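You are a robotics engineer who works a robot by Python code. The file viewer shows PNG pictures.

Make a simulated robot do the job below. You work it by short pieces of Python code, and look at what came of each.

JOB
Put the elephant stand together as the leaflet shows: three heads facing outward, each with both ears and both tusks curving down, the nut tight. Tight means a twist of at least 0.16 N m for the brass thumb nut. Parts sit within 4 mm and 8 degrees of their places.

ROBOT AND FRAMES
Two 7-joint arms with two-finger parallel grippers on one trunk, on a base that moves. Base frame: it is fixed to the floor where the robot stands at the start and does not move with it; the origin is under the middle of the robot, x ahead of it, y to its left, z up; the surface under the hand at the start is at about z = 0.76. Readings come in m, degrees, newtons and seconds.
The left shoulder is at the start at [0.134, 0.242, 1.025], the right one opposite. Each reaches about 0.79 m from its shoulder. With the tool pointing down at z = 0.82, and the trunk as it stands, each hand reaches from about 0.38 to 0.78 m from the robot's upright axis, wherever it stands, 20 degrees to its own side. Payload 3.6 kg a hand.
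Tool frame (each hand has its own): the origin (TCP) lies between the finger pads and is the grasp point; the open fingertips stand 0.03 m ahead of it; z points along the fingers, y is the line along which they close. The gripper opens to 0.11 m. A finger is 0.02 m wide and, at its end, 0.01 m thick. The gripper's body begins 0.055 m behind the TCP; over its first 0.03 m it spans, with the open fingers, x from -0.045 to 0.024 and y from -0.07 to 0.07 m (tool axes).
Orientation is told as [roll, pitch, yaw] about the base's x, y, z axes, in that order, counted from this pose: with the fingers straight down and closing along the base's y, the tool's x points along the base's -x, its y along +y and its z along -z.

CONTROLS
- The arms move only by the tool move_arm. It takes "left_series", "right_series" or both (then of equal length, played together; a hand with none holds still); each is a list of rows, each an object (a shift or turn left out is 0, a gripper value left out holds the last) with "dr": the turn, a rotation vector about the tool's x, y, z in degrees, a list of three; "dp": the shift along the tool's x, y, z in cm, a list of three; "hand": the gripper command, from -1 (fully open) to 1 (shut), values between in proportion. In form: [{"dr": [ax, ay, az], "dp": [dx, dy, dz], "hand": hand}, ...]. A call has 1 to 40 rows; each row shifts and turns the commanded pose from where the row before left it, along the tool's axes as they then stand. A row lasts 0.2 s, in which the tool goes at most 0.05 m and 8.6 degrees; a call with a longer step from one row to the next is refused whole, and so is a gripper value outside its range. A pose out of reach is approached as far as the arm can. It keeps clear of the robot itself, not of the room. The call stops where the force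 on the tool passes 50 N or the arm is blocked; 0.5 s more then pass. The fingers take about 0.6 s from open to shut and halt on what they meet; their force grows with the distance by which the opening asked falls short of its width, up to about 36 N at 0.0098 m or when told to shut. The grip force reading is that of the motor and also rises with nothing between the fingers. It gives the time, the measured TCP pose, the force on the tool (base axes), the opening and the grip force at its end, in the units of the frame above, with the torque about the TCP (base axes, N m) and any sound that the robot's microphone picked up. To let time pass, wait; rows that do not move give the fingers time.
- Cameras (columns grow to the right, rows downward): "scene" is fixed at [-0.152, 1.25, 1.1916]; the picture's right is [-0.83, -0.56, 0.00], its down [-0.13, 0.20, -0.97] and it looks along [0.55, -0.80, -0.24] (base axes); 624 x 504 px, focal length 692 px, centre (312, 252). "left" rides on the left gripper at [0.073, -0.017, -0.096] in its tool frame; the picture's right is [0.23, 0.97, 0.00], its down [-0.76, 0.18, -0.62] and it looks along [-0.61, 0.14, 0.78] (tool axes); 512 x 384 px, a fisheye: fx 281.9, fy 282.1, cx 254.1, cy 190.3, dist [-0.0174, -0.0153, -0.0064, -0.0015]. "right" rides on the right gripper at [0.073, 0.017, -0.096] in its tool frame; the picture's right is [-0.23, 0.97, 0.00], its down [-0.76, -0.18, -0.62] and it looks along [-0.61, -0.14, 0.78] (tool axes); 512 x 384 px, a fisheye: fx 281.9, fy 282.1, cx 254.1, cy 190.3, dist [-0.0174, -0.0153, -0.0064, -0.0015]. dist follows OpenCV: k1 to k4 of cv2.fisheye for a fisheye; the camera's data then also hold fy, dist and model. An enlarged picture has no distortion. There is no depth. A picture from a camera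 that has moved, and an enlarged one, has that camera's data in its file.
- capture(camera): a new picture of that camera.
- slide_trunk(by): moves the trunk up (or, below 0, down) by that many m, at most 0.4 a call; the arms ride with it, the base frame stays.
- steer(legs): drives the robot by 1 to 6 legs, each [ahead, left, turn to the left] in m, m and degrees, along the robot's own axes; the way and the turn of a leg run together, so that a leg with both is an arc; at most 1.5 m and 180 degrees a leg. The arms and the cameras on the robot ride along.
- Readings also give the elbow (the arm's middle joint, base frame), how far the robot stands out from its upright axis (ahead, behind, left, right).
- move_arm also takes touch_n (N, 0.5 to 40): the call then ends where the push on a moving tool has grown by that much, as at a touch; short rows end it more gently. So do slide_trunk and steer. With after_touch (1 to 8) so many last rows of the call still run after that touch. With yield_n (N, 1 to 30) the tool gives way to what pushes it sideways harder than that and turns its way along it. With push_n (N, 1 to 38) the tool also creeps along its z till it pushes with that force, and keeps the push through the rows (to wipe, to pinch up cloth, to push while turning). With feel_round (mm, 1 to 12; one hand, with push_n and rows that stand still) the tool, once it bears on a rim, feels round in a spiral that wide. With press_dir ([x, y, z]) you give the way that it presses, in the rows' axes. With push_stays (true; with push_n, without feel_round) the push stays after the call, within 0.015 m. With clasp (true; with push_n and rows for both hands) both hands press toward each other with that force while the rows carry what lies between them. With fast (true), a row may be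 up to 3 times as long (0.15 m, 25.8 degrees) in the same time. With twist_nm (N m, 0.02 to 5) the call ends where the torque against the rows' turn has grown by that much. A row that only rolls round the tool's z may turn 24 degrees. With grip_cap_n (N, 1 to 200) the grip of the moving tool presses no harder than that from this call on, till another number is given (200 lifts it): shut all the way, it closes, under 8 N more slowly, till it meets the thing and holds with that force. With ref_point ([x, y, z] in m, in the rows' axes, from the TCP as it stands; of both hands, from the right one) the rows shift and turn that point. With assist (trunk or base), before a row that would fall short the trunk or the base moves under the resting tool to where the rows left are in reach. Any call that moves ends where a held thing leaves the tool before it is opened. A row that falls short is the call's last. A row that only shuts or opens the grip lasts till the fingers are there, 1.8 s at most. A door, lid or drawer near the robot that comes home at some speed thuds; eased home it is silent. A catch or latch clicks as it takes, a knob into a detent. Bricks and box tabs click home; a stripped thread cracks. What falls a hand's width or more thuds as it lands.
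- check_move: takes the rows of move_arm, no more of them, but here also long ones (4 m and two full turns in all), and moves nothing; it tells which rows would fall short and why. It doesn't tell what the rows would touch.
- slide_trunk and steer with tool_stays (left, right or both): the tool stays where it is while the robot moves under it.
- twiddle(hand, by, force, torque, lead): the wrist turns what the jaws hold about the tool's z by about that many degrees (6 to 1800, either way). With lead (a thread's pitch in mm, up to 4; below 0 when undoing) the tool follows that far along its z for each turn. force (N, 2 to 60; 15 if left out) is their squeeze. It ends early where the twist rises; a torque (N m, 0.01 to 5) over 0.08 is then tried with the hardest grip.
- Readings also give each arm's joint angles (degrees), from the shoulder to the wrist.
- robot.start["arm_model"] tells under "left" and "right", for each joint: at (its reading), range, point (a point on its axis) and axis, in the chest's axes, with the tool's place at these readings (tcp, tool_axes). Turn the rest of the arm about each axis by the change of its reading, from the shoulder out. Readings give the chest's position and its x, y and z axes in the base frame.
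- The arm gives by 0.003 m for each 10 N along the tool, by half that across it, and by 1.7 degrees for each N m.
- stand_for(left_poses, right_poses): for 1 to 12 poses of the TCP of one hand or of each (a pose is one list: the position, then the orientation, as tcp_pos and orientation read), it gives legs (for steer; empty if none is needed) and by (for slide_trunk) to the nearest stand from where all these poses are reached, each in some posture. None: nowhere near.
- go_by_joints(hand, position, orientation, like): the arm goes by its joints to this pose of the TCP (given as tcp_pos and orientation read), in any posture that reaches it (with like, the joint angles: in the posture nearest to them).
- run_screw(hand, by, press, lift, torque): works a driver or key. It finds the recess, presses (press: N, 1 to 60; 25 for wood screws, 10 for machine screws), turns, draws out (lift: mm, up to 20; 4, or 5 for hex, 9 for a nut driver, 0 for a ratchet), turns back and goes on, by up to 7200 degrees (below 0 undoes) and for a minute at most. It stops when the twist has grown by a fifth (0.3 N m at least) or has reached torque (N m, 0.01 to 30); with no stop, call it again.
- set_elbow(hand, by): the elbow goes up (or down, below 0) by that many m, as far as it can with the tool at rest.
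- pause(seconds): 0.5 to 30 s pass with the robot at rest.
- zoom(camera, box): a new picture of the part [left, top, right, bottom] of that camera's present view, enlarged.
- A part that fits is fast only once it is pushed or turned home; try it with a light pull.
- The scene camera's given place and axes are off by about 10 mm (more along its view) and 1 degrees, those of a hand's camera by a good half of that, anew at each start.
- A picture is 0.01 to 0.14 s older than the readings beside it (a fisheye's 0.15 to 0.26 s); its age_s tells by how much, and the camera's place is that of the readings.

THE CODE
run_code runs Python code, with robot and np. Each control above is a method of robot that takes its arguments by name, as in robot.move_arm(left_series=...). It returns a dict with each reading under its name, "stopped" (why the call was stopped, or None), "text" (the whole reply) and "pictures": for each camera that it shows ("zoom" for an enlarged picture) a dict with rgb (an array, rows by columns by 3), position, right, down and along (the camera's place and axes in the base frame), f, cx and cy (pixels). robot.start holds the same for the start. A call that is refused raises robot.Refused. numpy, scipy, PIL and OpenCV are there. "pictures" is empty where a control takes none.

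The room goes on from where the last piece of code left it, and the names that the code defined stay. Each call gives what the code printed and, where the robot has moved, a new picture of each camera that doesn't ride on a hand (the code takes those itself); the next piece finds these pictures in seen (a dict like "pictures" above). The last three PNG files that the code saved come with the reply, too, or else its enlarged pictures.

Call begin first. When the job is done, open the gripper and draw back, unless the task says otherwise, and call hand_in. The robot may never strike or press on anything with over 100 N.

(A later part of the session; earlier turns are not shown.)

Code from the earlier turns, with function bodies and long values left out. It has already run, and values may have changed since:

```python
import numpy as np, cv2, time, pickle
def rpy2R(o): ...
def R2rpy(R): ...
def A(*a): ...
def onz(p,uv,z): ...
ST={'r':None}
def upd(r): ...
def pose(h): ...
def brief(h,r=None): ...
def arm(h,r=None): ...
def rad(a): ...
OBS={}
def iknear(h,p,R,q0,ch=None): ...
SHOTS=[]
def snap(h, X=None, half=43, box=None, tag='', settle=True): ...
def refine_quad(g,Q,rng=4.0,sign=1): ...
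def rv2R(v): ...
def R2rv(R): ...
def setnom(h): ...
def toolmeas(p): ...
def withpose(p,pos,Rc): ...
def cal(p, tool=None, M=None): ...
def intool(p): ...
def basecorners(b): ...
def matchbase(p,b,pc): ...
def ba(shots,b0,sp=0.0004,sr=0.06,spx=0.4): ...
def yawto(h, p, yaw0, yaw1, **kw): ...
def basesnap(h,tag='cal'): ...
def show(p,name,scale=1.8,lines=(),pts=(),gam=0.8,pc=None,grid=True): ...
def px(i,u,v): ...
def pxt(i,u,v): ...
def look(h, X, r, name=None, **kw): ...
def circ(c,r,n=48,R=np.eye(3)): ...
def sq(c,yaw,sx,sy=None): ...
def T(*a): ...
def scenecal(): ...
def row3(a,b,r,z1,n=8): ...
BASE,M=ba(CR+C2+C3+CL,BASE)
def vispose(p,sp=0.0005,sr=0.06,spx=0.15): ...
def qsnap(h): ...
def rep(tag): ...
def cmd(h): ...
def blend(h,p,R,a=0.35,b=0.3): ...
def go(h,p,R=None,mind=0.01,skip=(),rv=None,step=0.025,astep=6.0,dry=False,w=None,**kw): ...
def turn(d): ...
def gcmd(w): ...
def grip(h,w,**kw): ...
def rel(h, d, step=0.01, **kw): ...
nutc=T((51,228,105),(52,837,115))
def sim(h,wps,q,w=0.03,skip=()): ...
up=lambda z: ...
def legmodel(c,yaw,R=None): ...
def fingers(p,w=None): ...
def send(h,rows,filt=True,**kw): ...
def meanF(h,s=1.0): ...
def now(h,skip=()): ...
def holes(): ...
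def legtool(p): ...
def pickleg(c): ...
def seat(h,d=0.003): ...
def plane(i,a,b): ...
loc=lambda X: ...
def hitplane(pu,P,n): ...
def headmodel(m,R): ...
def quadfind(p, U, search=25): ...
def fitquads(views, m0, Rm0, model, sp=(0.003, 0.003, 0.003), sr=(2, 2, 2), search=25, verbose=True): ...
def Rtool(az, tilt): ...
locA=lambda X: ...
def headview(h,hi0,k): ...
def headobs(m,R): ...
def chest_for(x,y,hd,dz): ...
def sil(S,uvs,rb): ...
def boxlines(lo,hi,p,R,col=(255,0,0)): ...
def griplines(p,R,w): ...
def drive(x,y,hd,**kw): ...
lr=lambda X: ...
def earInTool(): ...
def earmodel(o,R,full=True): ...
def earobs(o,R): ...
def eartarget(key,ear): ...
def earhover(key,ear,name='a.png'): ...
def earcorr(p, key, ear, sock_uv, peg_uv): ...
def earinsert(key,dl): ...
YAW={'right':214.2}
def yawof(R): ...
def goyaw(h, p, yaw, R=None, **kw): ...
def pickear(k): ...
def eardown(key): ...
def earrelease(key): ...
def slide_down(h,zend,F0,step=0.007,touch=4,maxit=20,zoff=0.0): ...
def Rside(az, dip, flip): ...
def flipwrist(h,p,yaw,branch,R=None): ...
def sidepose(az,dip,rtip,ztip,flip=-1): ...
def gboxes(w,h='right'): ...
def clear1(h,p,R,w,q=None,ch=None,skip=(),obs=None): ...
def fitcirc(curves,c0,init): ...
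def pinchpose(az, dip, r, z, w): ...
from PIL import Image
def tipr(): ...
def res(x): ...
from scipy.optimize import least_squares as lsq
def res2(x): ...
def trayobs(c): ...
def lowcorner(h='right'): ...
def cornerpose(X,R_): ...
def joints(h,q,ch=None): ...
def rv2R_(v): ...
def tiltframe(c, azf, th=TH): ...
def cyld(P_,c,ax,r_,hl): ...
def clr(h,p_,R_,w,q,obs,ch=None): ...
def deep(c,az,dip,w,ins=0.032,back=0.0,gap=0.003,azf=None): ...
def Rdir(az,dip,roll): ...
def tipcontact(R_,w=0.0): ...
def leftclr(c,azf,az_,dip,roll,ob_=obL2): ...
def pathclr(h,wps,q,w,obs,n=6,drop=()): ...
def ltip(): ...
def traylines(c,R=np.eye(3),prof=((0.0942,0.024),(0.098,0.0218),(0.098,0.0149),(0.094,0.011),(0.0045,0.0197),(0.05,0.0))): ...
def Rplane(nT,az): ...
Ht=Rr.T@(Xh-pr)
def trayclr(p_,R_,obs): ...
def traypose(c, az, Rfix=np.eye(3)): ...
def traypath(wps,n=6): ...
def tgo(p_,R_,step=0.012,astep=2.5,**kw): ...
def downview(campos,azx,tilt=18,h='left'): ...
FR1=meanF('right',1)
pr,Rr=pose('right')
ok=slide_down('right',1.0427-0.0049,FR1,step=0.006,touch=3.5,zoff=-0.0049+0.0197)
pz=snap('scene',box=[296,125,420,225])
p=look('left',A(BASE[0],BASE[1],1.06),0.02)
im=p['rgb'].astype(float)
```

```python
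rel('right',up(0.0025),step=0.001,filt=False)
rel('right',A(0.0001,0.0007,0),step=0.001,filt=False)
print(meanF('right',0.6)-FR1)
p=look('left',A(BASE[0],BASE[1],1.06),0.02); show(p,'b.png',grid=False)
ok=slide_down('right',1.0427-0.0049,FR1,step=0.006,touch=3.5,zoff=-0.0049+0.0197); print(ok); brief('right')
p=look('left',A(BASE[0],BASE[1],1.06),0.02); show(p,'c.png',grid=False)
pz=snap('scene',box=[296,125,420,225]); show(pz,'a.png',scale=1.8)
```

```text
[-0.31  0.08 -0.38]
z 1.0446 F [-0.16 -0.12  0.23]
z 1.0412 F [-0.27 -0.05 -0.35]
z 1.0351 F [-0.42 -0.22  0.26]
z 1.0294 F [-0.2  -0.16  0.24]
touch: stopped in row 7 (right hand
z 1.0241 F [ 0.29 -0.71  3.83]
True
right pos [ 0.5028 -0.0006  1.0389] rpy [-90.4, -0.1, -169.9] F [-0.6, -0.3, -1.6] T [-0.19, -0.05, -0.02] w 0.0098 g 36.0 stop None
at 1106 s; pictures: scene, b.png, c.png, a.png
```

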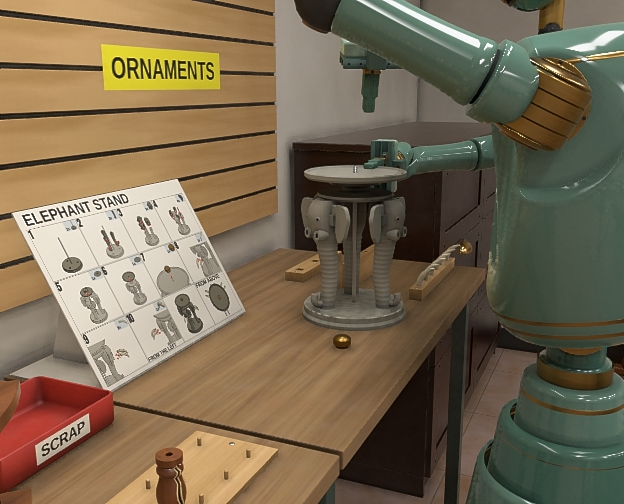

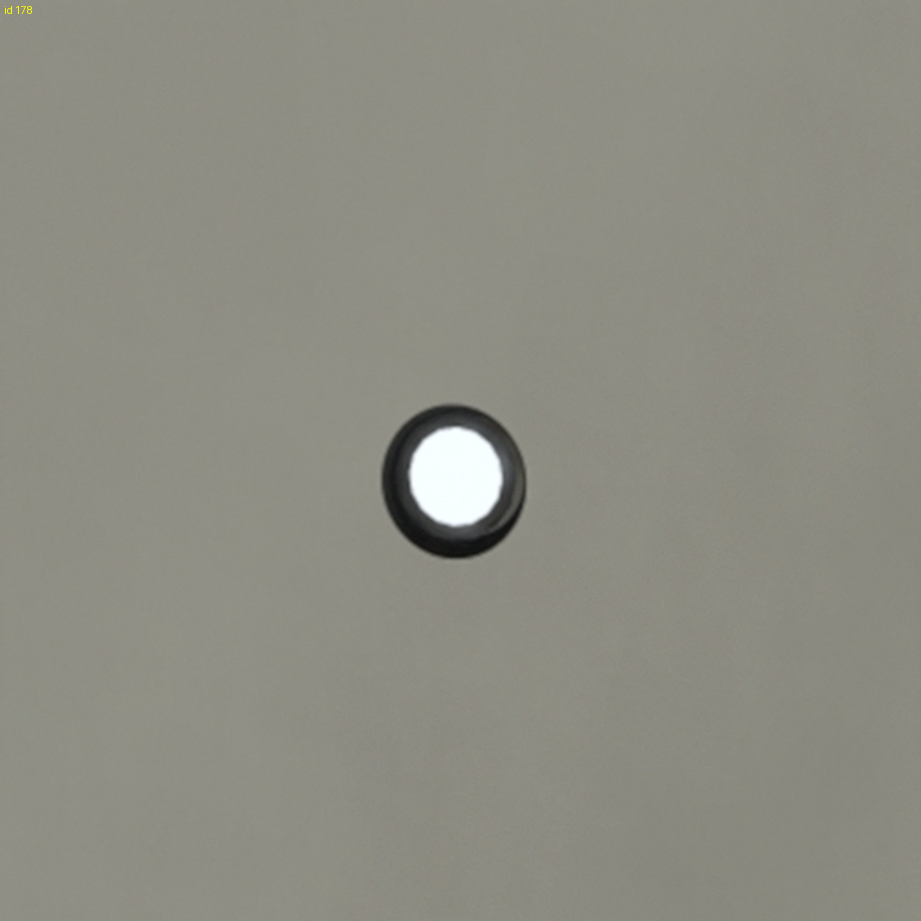

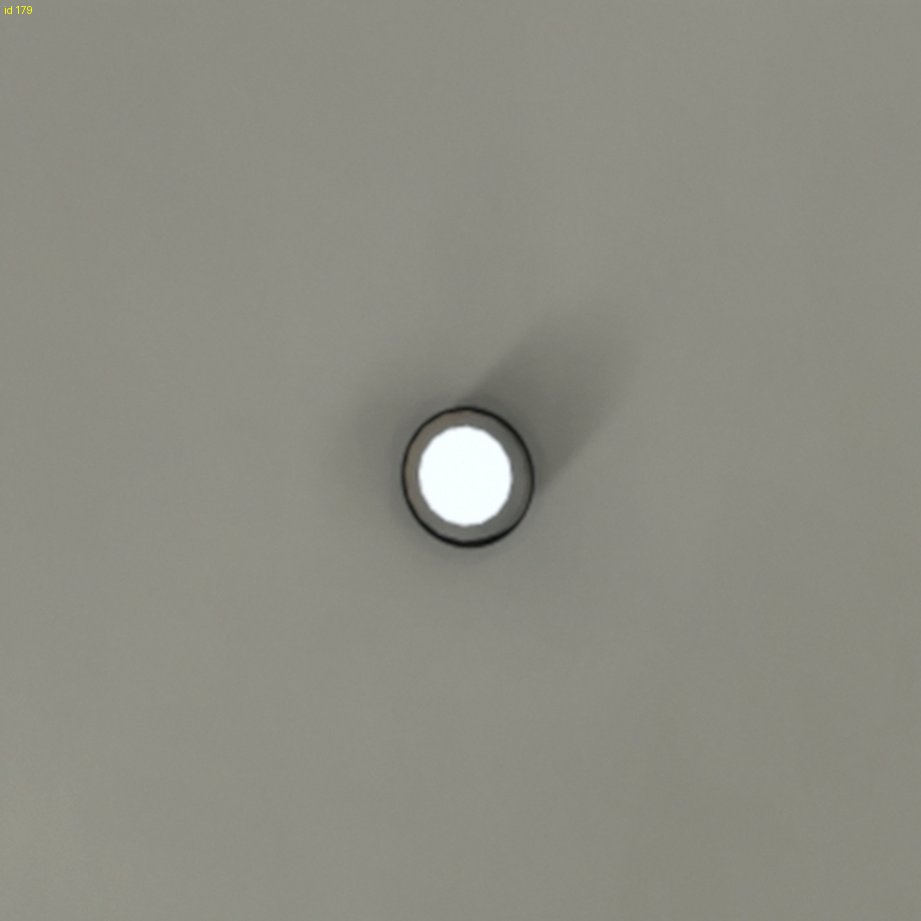

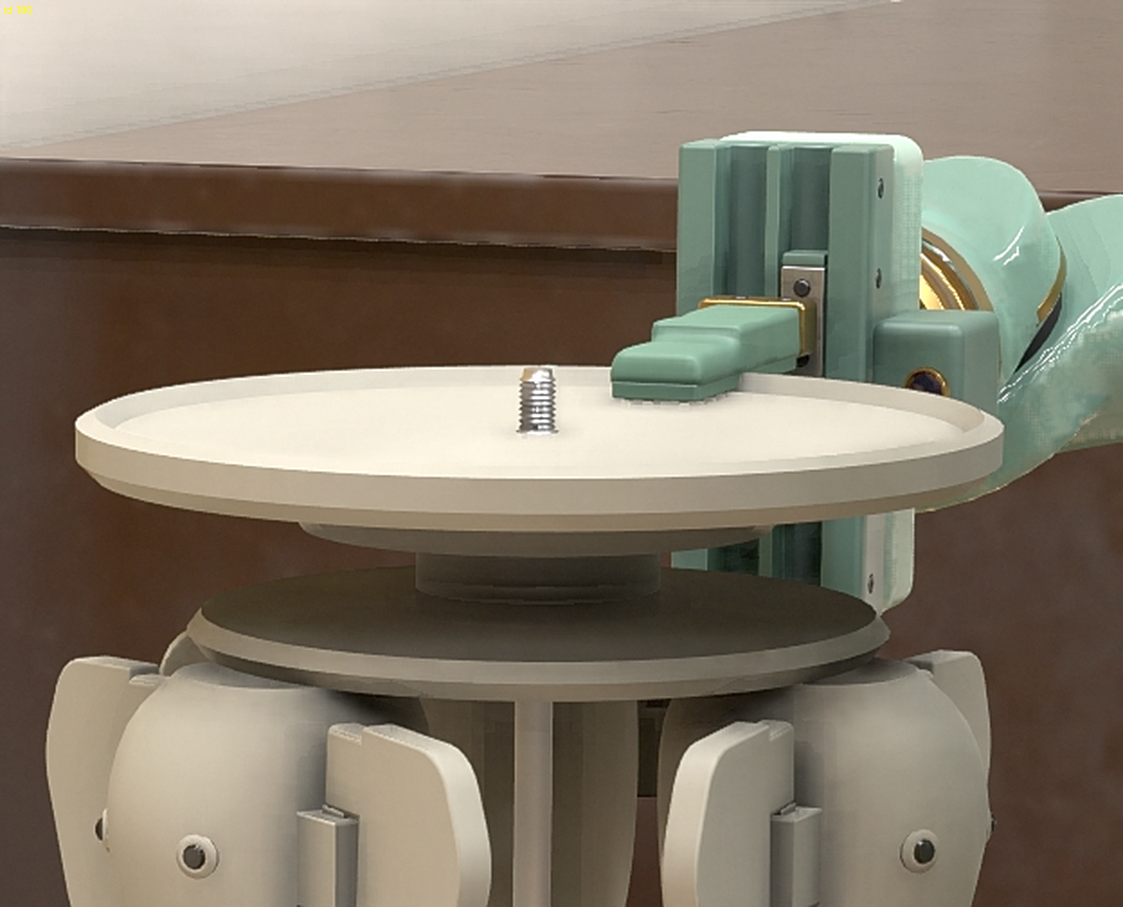

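```python
grip('right',0.020); brief('right'); print(meanF('right',0.6))
pr,Rr=pose('right')
r=rel('right',-rad(100)*0.075,step=0.005,touch_n=3,filt=False); brief('right')
def trayobs2(c,z0):
    pts=[]
    for r_,h_ in [(0.098,0.012),(0.098,0.022),(0.094,0.024),(0.08,0.02),(0.06,0.02),(0.04,0.02),(0.02,0.02),(0.08,0.01),(0.06,0.01)]:
        t=np.arange(0,2*np.pi,0.005/r_); pts.append(np.stack([c[0]+r_*np.cos(t),c[1]+r_*np.sin(t),z0+h_+0*t],1))
    return np.vstack(pts)
OBS['trayS']=trayobs2(BASE,1.0235)
pz=snap('scene',box=[296,125,420,225]); show(pz,'a.png',scale=1.8,lines=traylines(A(BASE[0],BASE[1],1.0235),np.eye(3),((0.098,0.0218),(0.098,0.0149))))
p=look('right',A(BASE[0],BASE[1],1.03),0.06); show(p,'b.png',grid=False)
```

```text
right pos [0.5018 0.0003 1.0386] rpy [-90.0, 0.1, -170.0] F [0.5, 0.4, 0.6] T [0.01, 0.01, 0.02] w 0.02 g 0.0 stop None
[-0.47  0.11 -0.07]
right pos [ 0.5156 -0.0747  1.0383] rpy [-89.9, 0.2, -170.0] F [-1.0, -0.3, 0.5] T [0.03, 0.0, 0.0] w 0.02 g 0.0 stop None
at 1113 s; pictures: scene, a.png, b.png
```

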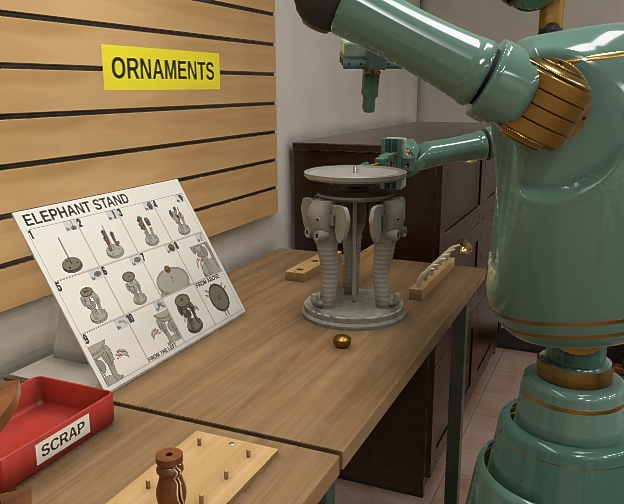

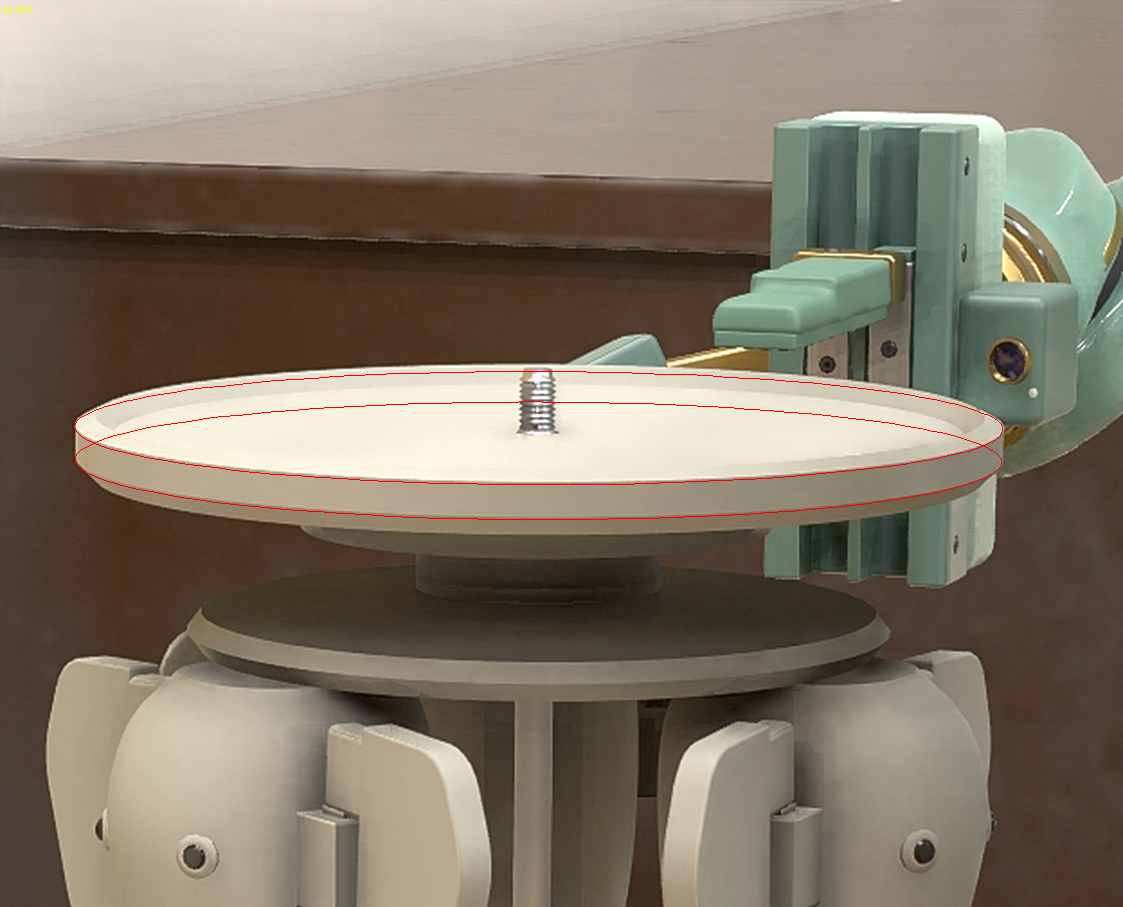

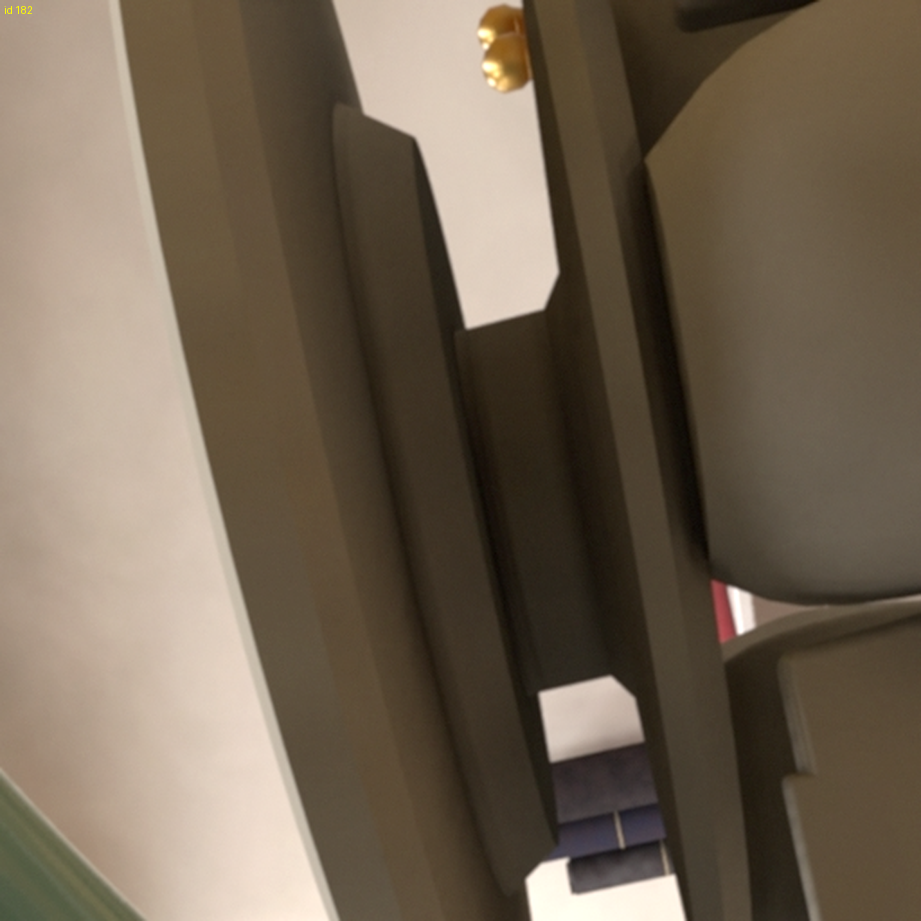

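```python
r=rel('right',up(0.055)-rad(100)*0.0,step=0.012)
p=look('right',A(BASE[0],BASE[1],1.052),0.012); show(p,'a.png',lines=[circ(A(BASE[0],BASE[1],1.058),0.003),circ(A(BASE[0],BASE[1],1.0432),0.0045)])
grip('left',0.055,grip_cap_n=30)
print(nutc)
NP=A(nutc[0],nutc[1],0.77)
go('left',A(0.42,0.29,1.15),Rtool(0,0) if False else rpy2R([0,0,90]))
r=go('left',A(NP[0],NP[1],0.87),rpy2R([0,0,90]),dry=True)
print(R2rpy(pose('left')[1]),pose('left')[1].round(2))
```

```text
[0.4195 0.2609 0.7699]
clear (-0.0127, 'trayS', 'cam', np.float64(0.79)) True [ 103.   32. -119.  120. -122.   77.  -34.] every row is in reach
[-0.1  0.3 90. ] [[-0.   -1.    0.  ]
 [-1.   -0.   -0.01]
 [ 0.01 -0.   -1.  ]]
at 1118 s; pictures: scene, a.png
```

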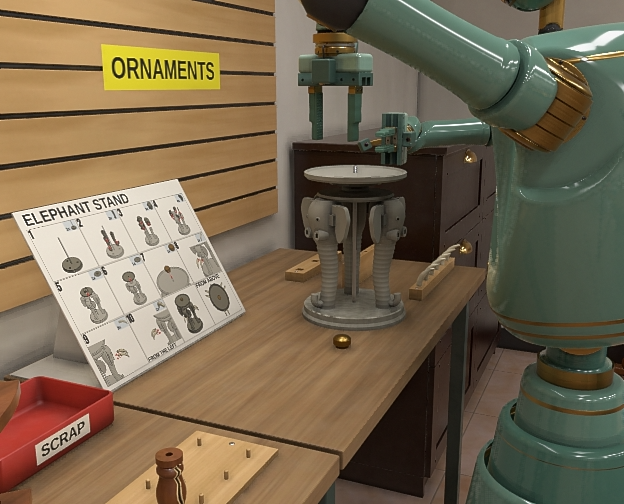

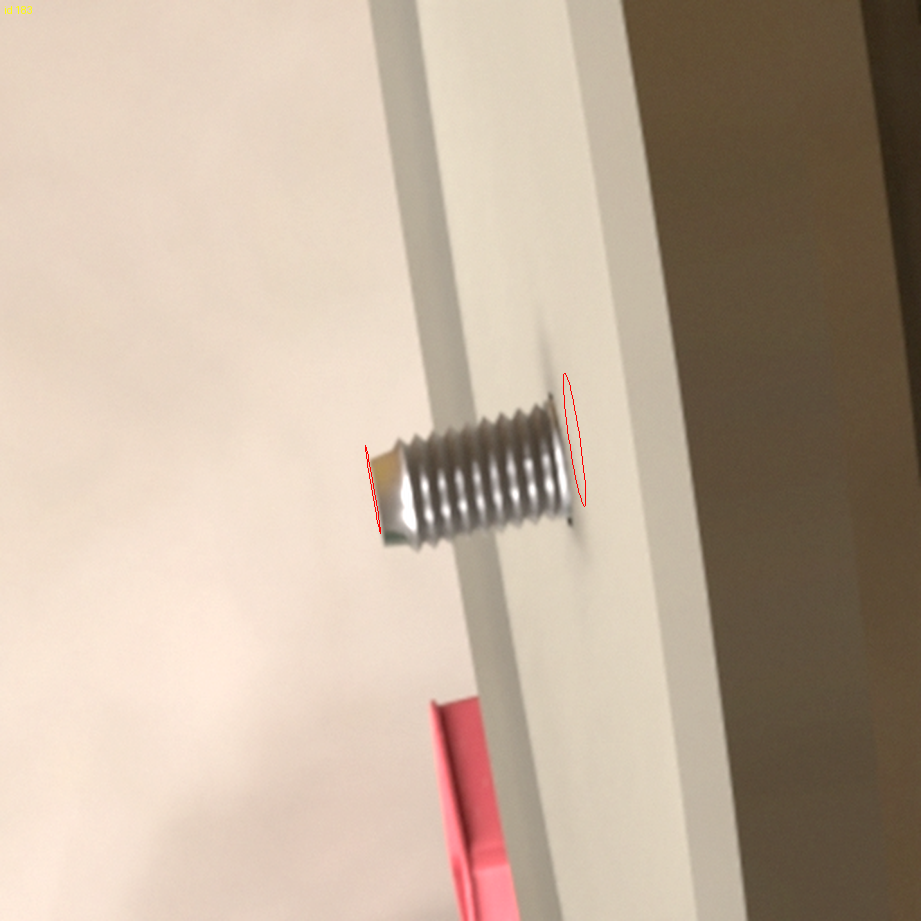

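```python
qL=np.array(ST['r']['left_joint angles']); obA={k:v for k,v in OBS.items() if k not in ('cabinet','legs','ears','tusks','nut','wall')}
for yaw in [-30,0,20,45,160,180,200,225]:
    R_=rpy2R([0,0,yaw]); q=qL.copy(); q[6]=qL[6]+(yaw-90)*1.0
    m=(9,)
    for z in (1.1,1.03,0.97,0.9,0.85,0.80):
        q,_=iknear('left',A(NP[0],NP[1],z),R_,q)
        if q is None: break
        m=min(m,[a for a in clr('left',A(NP[0],NP[1],z),R_,0.05,q,obA) if a[1]!='table'][0]+(z,))
    print(yaw,m,None if q is None else q.round(0))
pz=snap('scene',box=[326,328,358,354]); show(pz,'a.png',scale=1.5)
```

```text
-30 (0.0223, 'E21', 'wrist', 0.8) [ 108.   17. -141.  112.   91.  -49.   67.]
0 (0.0152, 'E21', 'body', 0.85) [  90.   31. -117.  112. -132.   76. -125.]
20 (0.02, 'E21', 'body', 0.85) [  90.   31. -117.  112. -132.   76. -105.]
45 (0.0157, 'E21', 'body', 0.85) [  90.   31. -117.  112. -132.   76.  -80.]
160 (0.0253, 'E21', 'fore', 0.8) [  90.   31. -117.  112. -132.   76.   35.]
180 (0.0152, 'E21', 'body', 0.85) [  90.   31. -117.  112. -132.   76.   55.]
200 (0.02, 'E21', 'body', 0.85) [  90.   31. -117.  112. -132.   76.   75.]
225 (0.0157, 'E21', 'body', 0.85) [  90.   31. -117.  112. -132.   76.  100.]
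at 1119 s; pictures: scene, a.png
```

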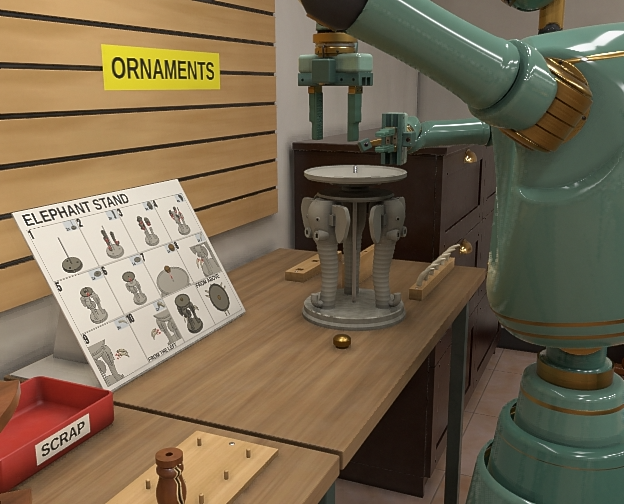

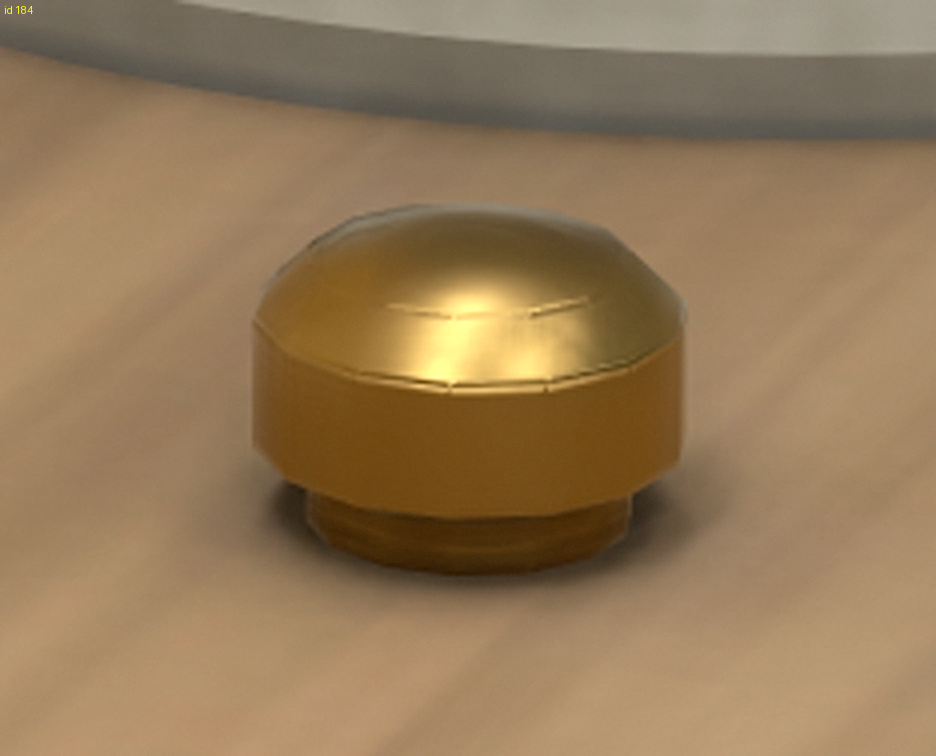

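```python
YN=270; RN=rpy2R([0,0,YN])
r=goyaw('left',A(0.41,0.32,1.15),YN); brief('left'); arm('left')
qL=np.array(ST['r']['left_joint angles'])
pathclr('left',[(A(0.41,0.30,0.95),RN),(A(NP[0],NP[1],0.84),RN),(A(NP[0],NP[1],0.795),RN)],qL,0.05,obA,drop=('table',))
go('left',A(0.41,0.30,0.95),RN); r=go('left',A(NP[0],NP[1],0.835),RN,skip=('wrist2',),step=0.012); brief('left'); arm('left')
def nutlines(c,R=np.eye(3)):
    t=np.radians(np.arange(0,361,6))
    return [c+np.stack([r_*np.cos(t),r_*np.sin(t),h_+0*t],1)@R.T for r_,h_ in [(0.010,0),(0.013,0.005),(0.013,0.013)]]
p=look('left',NP,0.02); show(p,'a.png',lines=nutlines(A(NP[0],NP[1],0.76)))
```

```text
Traceback (most recent call last):
  File "code156", line 2, in <module>
    r=goyaw('left',A(0.41,0.32,1.15),YN); brief('left'); arm('left')
  File "code82", line 7, in goyaw
    y0=YAW[h]+wrap(yawof(cmd(h)[1])-YAW[h]); R=Rz(yaw)@R0 if R is None else R
       ~~~^^^
KeyError: 'left'
at 1119 s; pictures: none, as the robot has not moved
```

```python
YAW['left']=90
r=goyaw('left',A(0.41,0.32,1.15),YN); brief('left'); arm('left')
qL=np.array(ST['r']['left_joint angles'])
pathclr('left',[(A(0.41,0.30,0.95),RN),(A(NP[0],NP[1],0.84),RN),(A(NP[0],NP[1],0.795),RN)],qL,0.05,obA,drop=('table',))
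go('left',A(0.41,0.30,0.95),RN); r=go('left',A(NP[0],NP[1],0.835),RN,skip=('wrist2',),step=0.012); brief('left'); arm('left')
def nutlines(c,R=np.eye(3)):
    t=np.radians(np.arange(0,361,6))
    return [c+np.stack([r_*np.cos(t),r_*np.sin(t),h_+0*t],1)@R.T for r_,h_ in [(0.010,0),(0.013,0.005),(0.013,0.013)]]
p=look('left',NP,0.02); show(p,'a.png',lines=nutlines(A(NP[0],NP[1],0.76)))
```

```text
left pos [0.4094 0.3189 1.1513] rpy [-0.1, -0.1, -89.9] F [-0.3, -0.3, 0.0] T [-0.01, 0.0, -0.02] w 0.0552 g 0.1 stop None
left q [123.0, 46.9, -87.0, 118.9, -108.1, 124.0, 109.8] elbow [0.2571, 0.5577, 1.279] chest [0.1215, 0.0698, 1.1848]
[0.41 0.3  0.95] (0.0684, 'E21', 'bump', np.float64(1.0)) [ 102.   45. -103.  127. -123.   96.  131.]
[0.419 0.261 0.84 ] (0.0282, 'E21', 'bump', np.float64(1.0)) [  90.   34. -110.  117. -133.   84.  141.]
[0.419 0.261 0.795] (0.0252, 'E21', 'fore', np.float64(0.83)) [  84.   33. -111.  112. -137.   81.  141.]
left pos [0.4212 0.2602 0.8342] rpy [-0.2, 0.0, -89.9] F [-0.3, 0.6, -0.6] T [-0.01, 0.02, 0.01] w 0.0552 g 0.1 stop None
left q [83.4, 35.2, -103.4, 115.8, -138.1, 90.8, 136.3] elbow [0.3156, 0.5143, 1.1037] chest [0.1207, 0.0705, 1.1843]
at 1132 s; pictures: scene, a.png
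```

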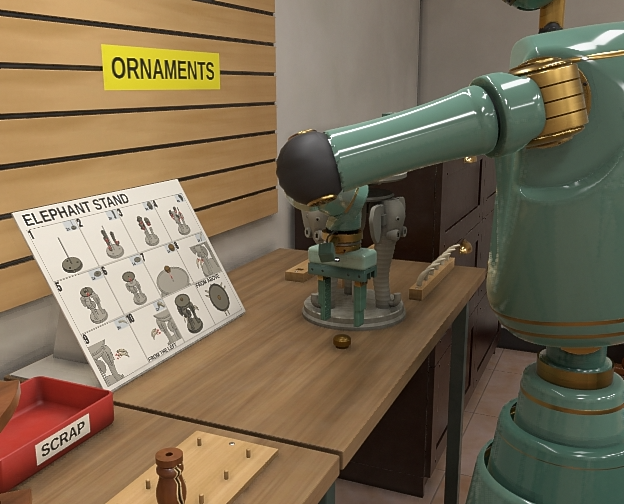

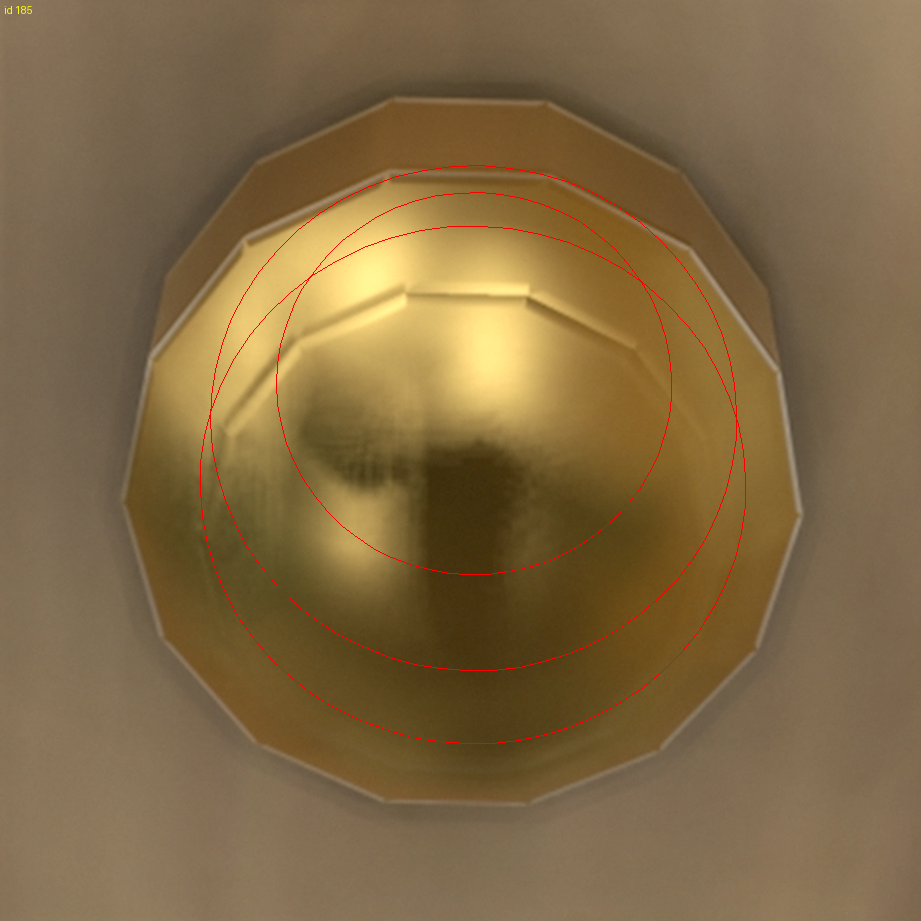

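```python
upv=[(185,u,v) for u,v in [(388,176),(550,178),(690,250),(778,370),(801,516),(756,650),(660,748),(528,803),(385,801),(258,742),(162,636),(124,500),(151,360),(245,243)]]+[(184,u,v) for u,v in [(253,320),(686,325),(452,388),(548,386),(360,378)]]
lov=[(185,u,v) for u,v in [(166,277),(257,161),(393,97),(548,100),(681,171),(768,290)]]+[(184,u,v) for u,v in [(252,445),(682,458),(452,517),(548,513)]]
col=[(184,u,v) for u,v in [(307,525),(632,530),(455,575),(530,571),(380,562)]]
def resn(x):
    o=[]
    for L_,r_,z in ((upv,x[2],x[3]),(lov,x[2],x[4]),(col,x[5],0.76)):
        o+=[(np.hypot(*(onz(*px(*a),z)[:2]-x[:2]))-r_)*1000*(1 if a[0]==185 else 0.35) for a in L_]
    return np.array(o)
sn=lsq(resn,[NP[0],NP[1],0.016,0.775,0.765,0.012],x_scale=0.001); print(sn.x.round(4),sn.fun.round(1))
print(SHOTS[184]['f'],SHOTS[184]['rgb'].shape)
```

```text
[0.4189 0.2615 0.0159 0.7756 0.7657 0.0125] [-0.2 -0.1 -0.1 -0.1 -0.1 -0.  -0.1  0.   0.1  0.   0.1  0.   0.  -0.1  0.3 -0.2  0.   0.   0.2  0.1  0.1  0.1  0.1  0.   0.   0.3 -0.2  0.  -0.1  0.1 -0.2
  0.1 -0.   0. ]
11077.8 (504, 624, 3)
at 1132 s; pictures: none, as the robot has not moved
```

```python
NP=A(sn.x[0],sn.x[1],0.76); OBS.pop('nut',None)
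def nutlines(c,R=np.eye(3)):
    t=np.radians(np.arange(0,361,6))
    return [c+np.stack([r_*np.cos(t),r_*np.sin(t),h_+0*t],1)@R.T for r_,h_ in [(0.0159,0.0057),(0.0159,0.0156)]]
grip('left',0.046)
r=go('left',NP+up(0.0355),RN,skip=('wrist2','table'),step=0.006,touch_n=4,mind=0.008); brief('left')
pl,Rl_=pose('left'); Xn=pl+Rl_@A(0,0,0.0355-0.012)
p=look('left',Xn,0.024); 
NT=np.diag([1,-1,-1.0])
show(p,'a.png',pc=intool(p),lines=nutlines(A(0,0,0.0355),NT))
```

```text
left pos [0.4191 0.2604 0.7957] rpy [0.0, 0.2, -89.9] F [-1.0, 0.2, -0.6] T [-0.01, -0.02, -0.03] w 0.0459 g 0.1 stop None
at 1135 s; pictures: scene, a.png
```

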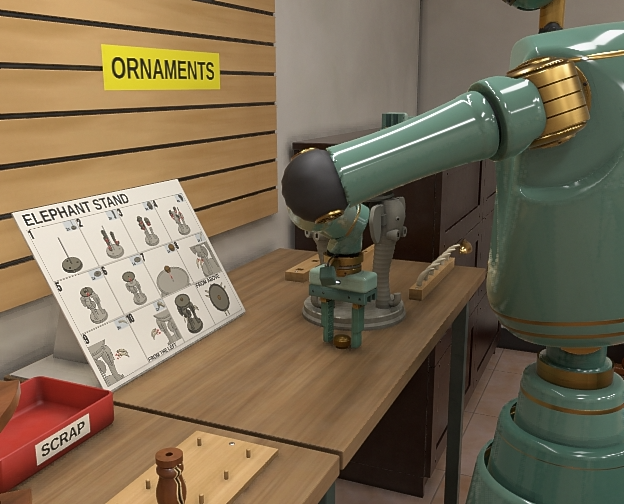

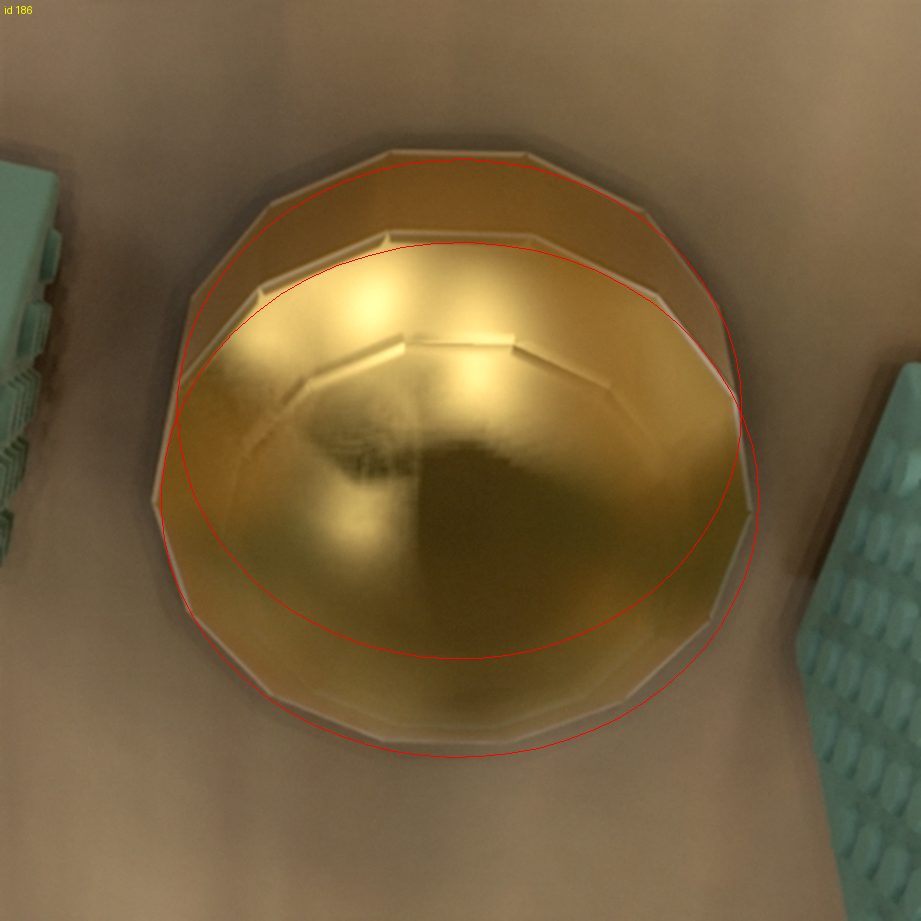

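```python
rel('left',A(0,0.0008,0),step=0.001,filt=False)
grip('left',0.036)
r=robot.move_arm(left_series=[{'hand':1.0},{},{}],grip_cap_n=20); upd(r); brief('left')
r=rel('left',up(0.03),step=0.006); brief('left')
pl,Rl_=pose('left'); Xn=pl+Rl_@A(0,0,0.0355-0.012)
p=look('left',Xn,0.024); 
show(p,'a.png',pc=intool(p),lines=nutlines(A(0,0,0.0355),NT))
pz=snap('scene',box=[322,306,362,342]); show(pz,'b.png',scale=1.5,lines=nutlines(pl+Rl_@A(0,0,0.0355),Rl_@NT))
```

```text
left pos [0.4179 0.2633 0.7956] rpy [0.1, 0.0, -89.9] F [-0.1, 0.4, 0.3] T [-0.01, 0.0, 0.02] w 0.0311 g 17.6 stop None
left pos [0.4182 0.2612 0.8263] rpy [0.1, 0.0, -89.9] F [0.6, -0.1, -0.5] T [-0.04, -0.03, 0.01] w 0.0311 g 17.4 stop None
at 1140 s; pictures: scene, a.png, b.png
```

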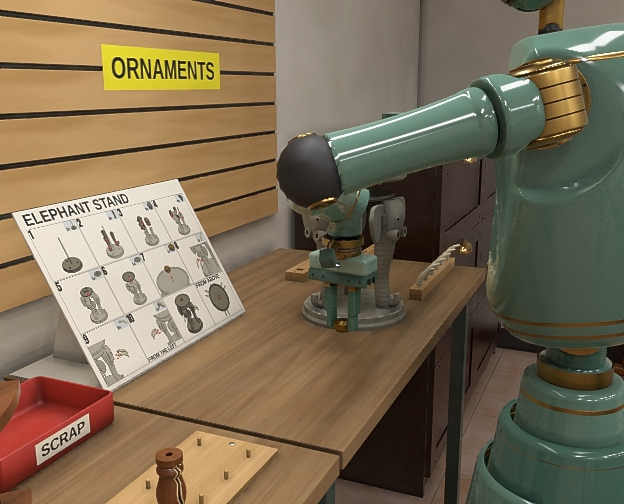

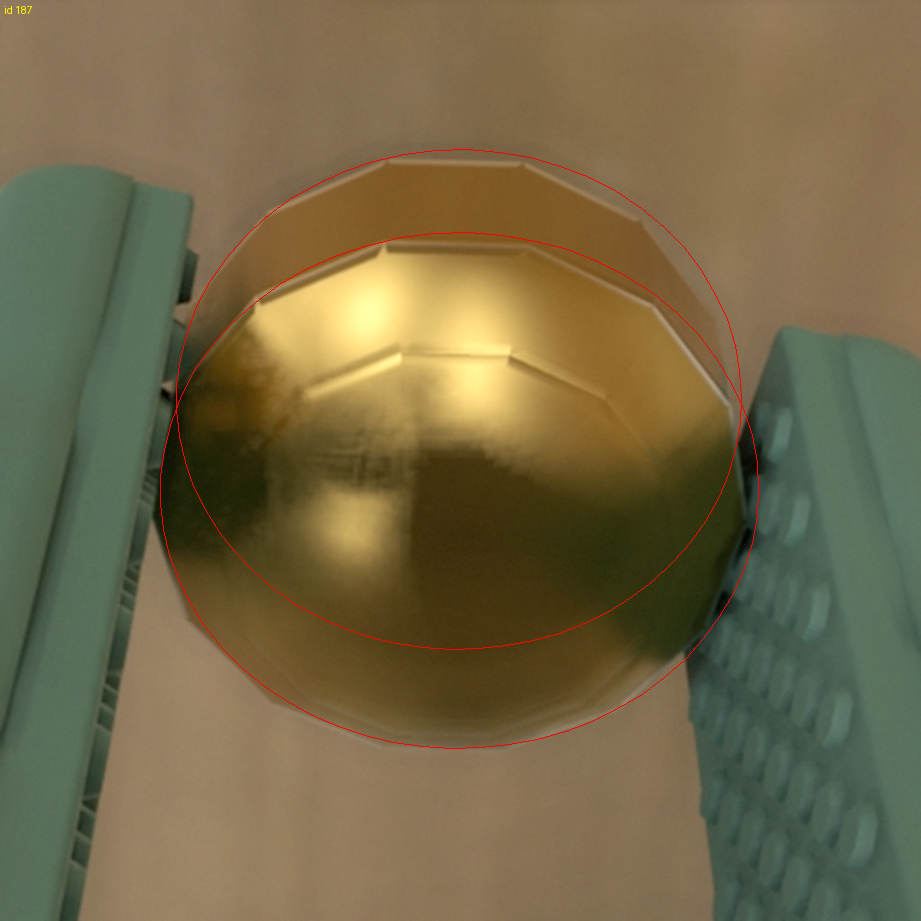

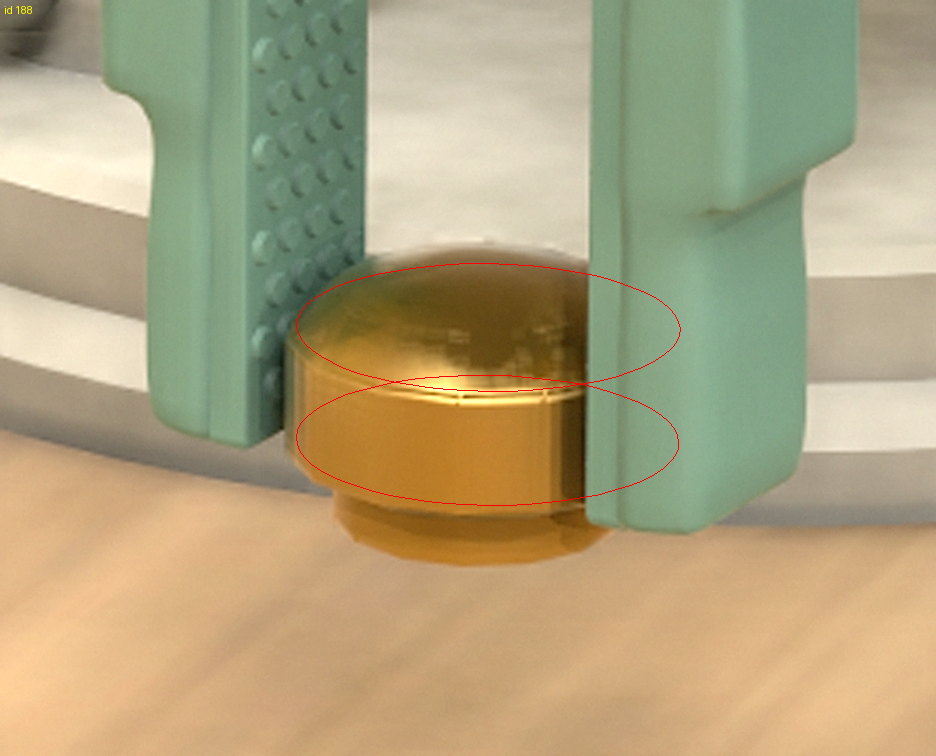

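```python
rel('right',-rad(100)*0.03,step=0.012)
go('left',A(0.41,0.30,0.95),RN,skip=('wrist2',)); go('left',A(0.42,0.29,1.135),RN)
RODP=A(BASE[0],BASE[1],1.058)
r=goyaw('left',RODP+up(0.0355+0.03),260); brief('left'); arm('left')
RN=rpy2R([0,0,260])
r=go('left',RODP+up(0.0355+0.004),RN,step=0.006,skip=('rod',),touch_n=4); brief('left')
pl,Rl_=pose('left')
p=look('right',RODP+up(0.006),0.022); show(p,'a.png',lines=nutlines(pl+Rl_@A(0,0,0.0355),Rl_@NT))
pz=snap('scene',box=[335,146,375,180]); show(pz,'b.png',scale=1.5,lines=nutlines(pl+Rl_@A(0,0,0.0355),Rl_@NT))
```

```text
left pos [0.4912 0.0898 1.124 ] rpy [0.0, -0.2, -99.7] F [0.2, -0.5, -1.0] T [0.0, -0.02, 0.0] w 0.0311 g 18.0 stop None
left q [117.3, 2.8, -87.2, 87.2, -109.9, 115.5, 115.8] elbow [0.3839, 0.3564, 1.2829] chest [0.1219, 0.0709, 1.1833]
left pos [0.4913 0.0897 1.0992] rpy [0.1, -0.2, -99.7] F [0.7, 0.6, -1.0] T [0.02, 0.01, -0.01] w 0.0311 g 17.5 stop None
at 1152 s; pictures: scene, a.png, b.png
```

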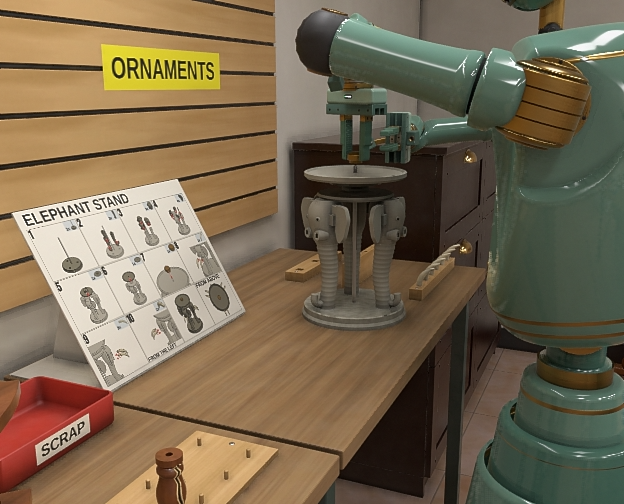

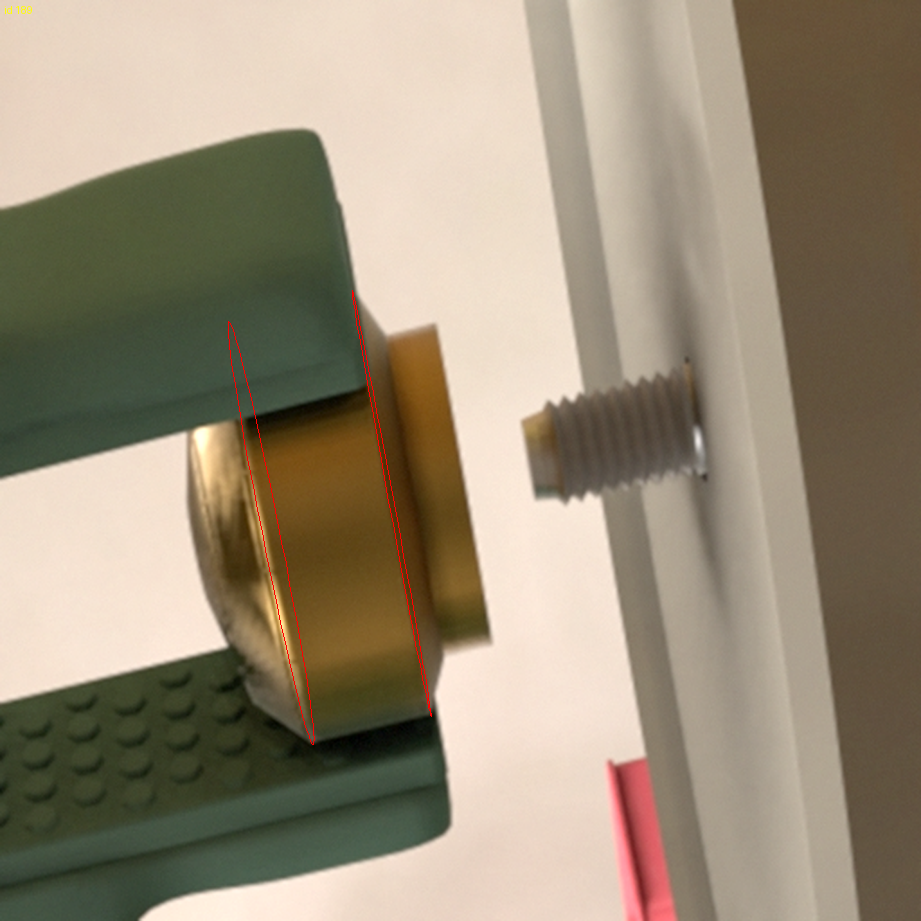

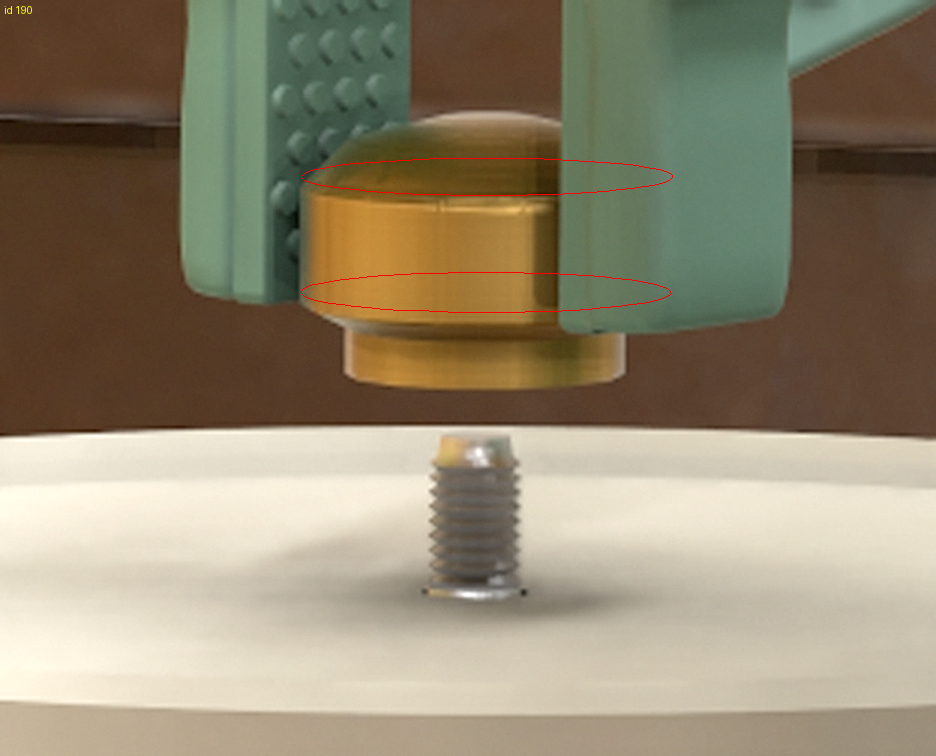

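```python
rel('left',A(0.00065,0.0003,0),step=0.001,filt=False)
FL1=meanF('left',1)
r=rel('left',up(-0.011),step=0.0008,touch_n=2.5,filt=False); brief('left'); print(meanF('left',0.8)-FL1, pose('left')[0]-up(0.0355))
pl,Rl_=pose('left')
p=look('right',RODP+up(0.006),0.022); show(p,'a.png',grid=False)
pz=snap('scene',box=[335,146,375,180]); show(pz,'b.png',scale=1.5,grid=False)
```

```text
touch: stopped in row 10 (left hand
left pos [0.4924 0.0895 1.0924] rpy [-0.1, -0.2, -99.7] F [-2.2, 1.3, -1.5] T [0.04, 0.07, 0.01] w 0.0311 g 17.4 stop stopped in row 10 (left hand): the force on the tool changed by as much as was asked; the commanded pose now lies on the row's line, as far along as the tool got
[-0.8   0.49  0.04] [0.4945 0.0907 1.0569]
at 1158 s; pictures: scene, a.png, b.png
```

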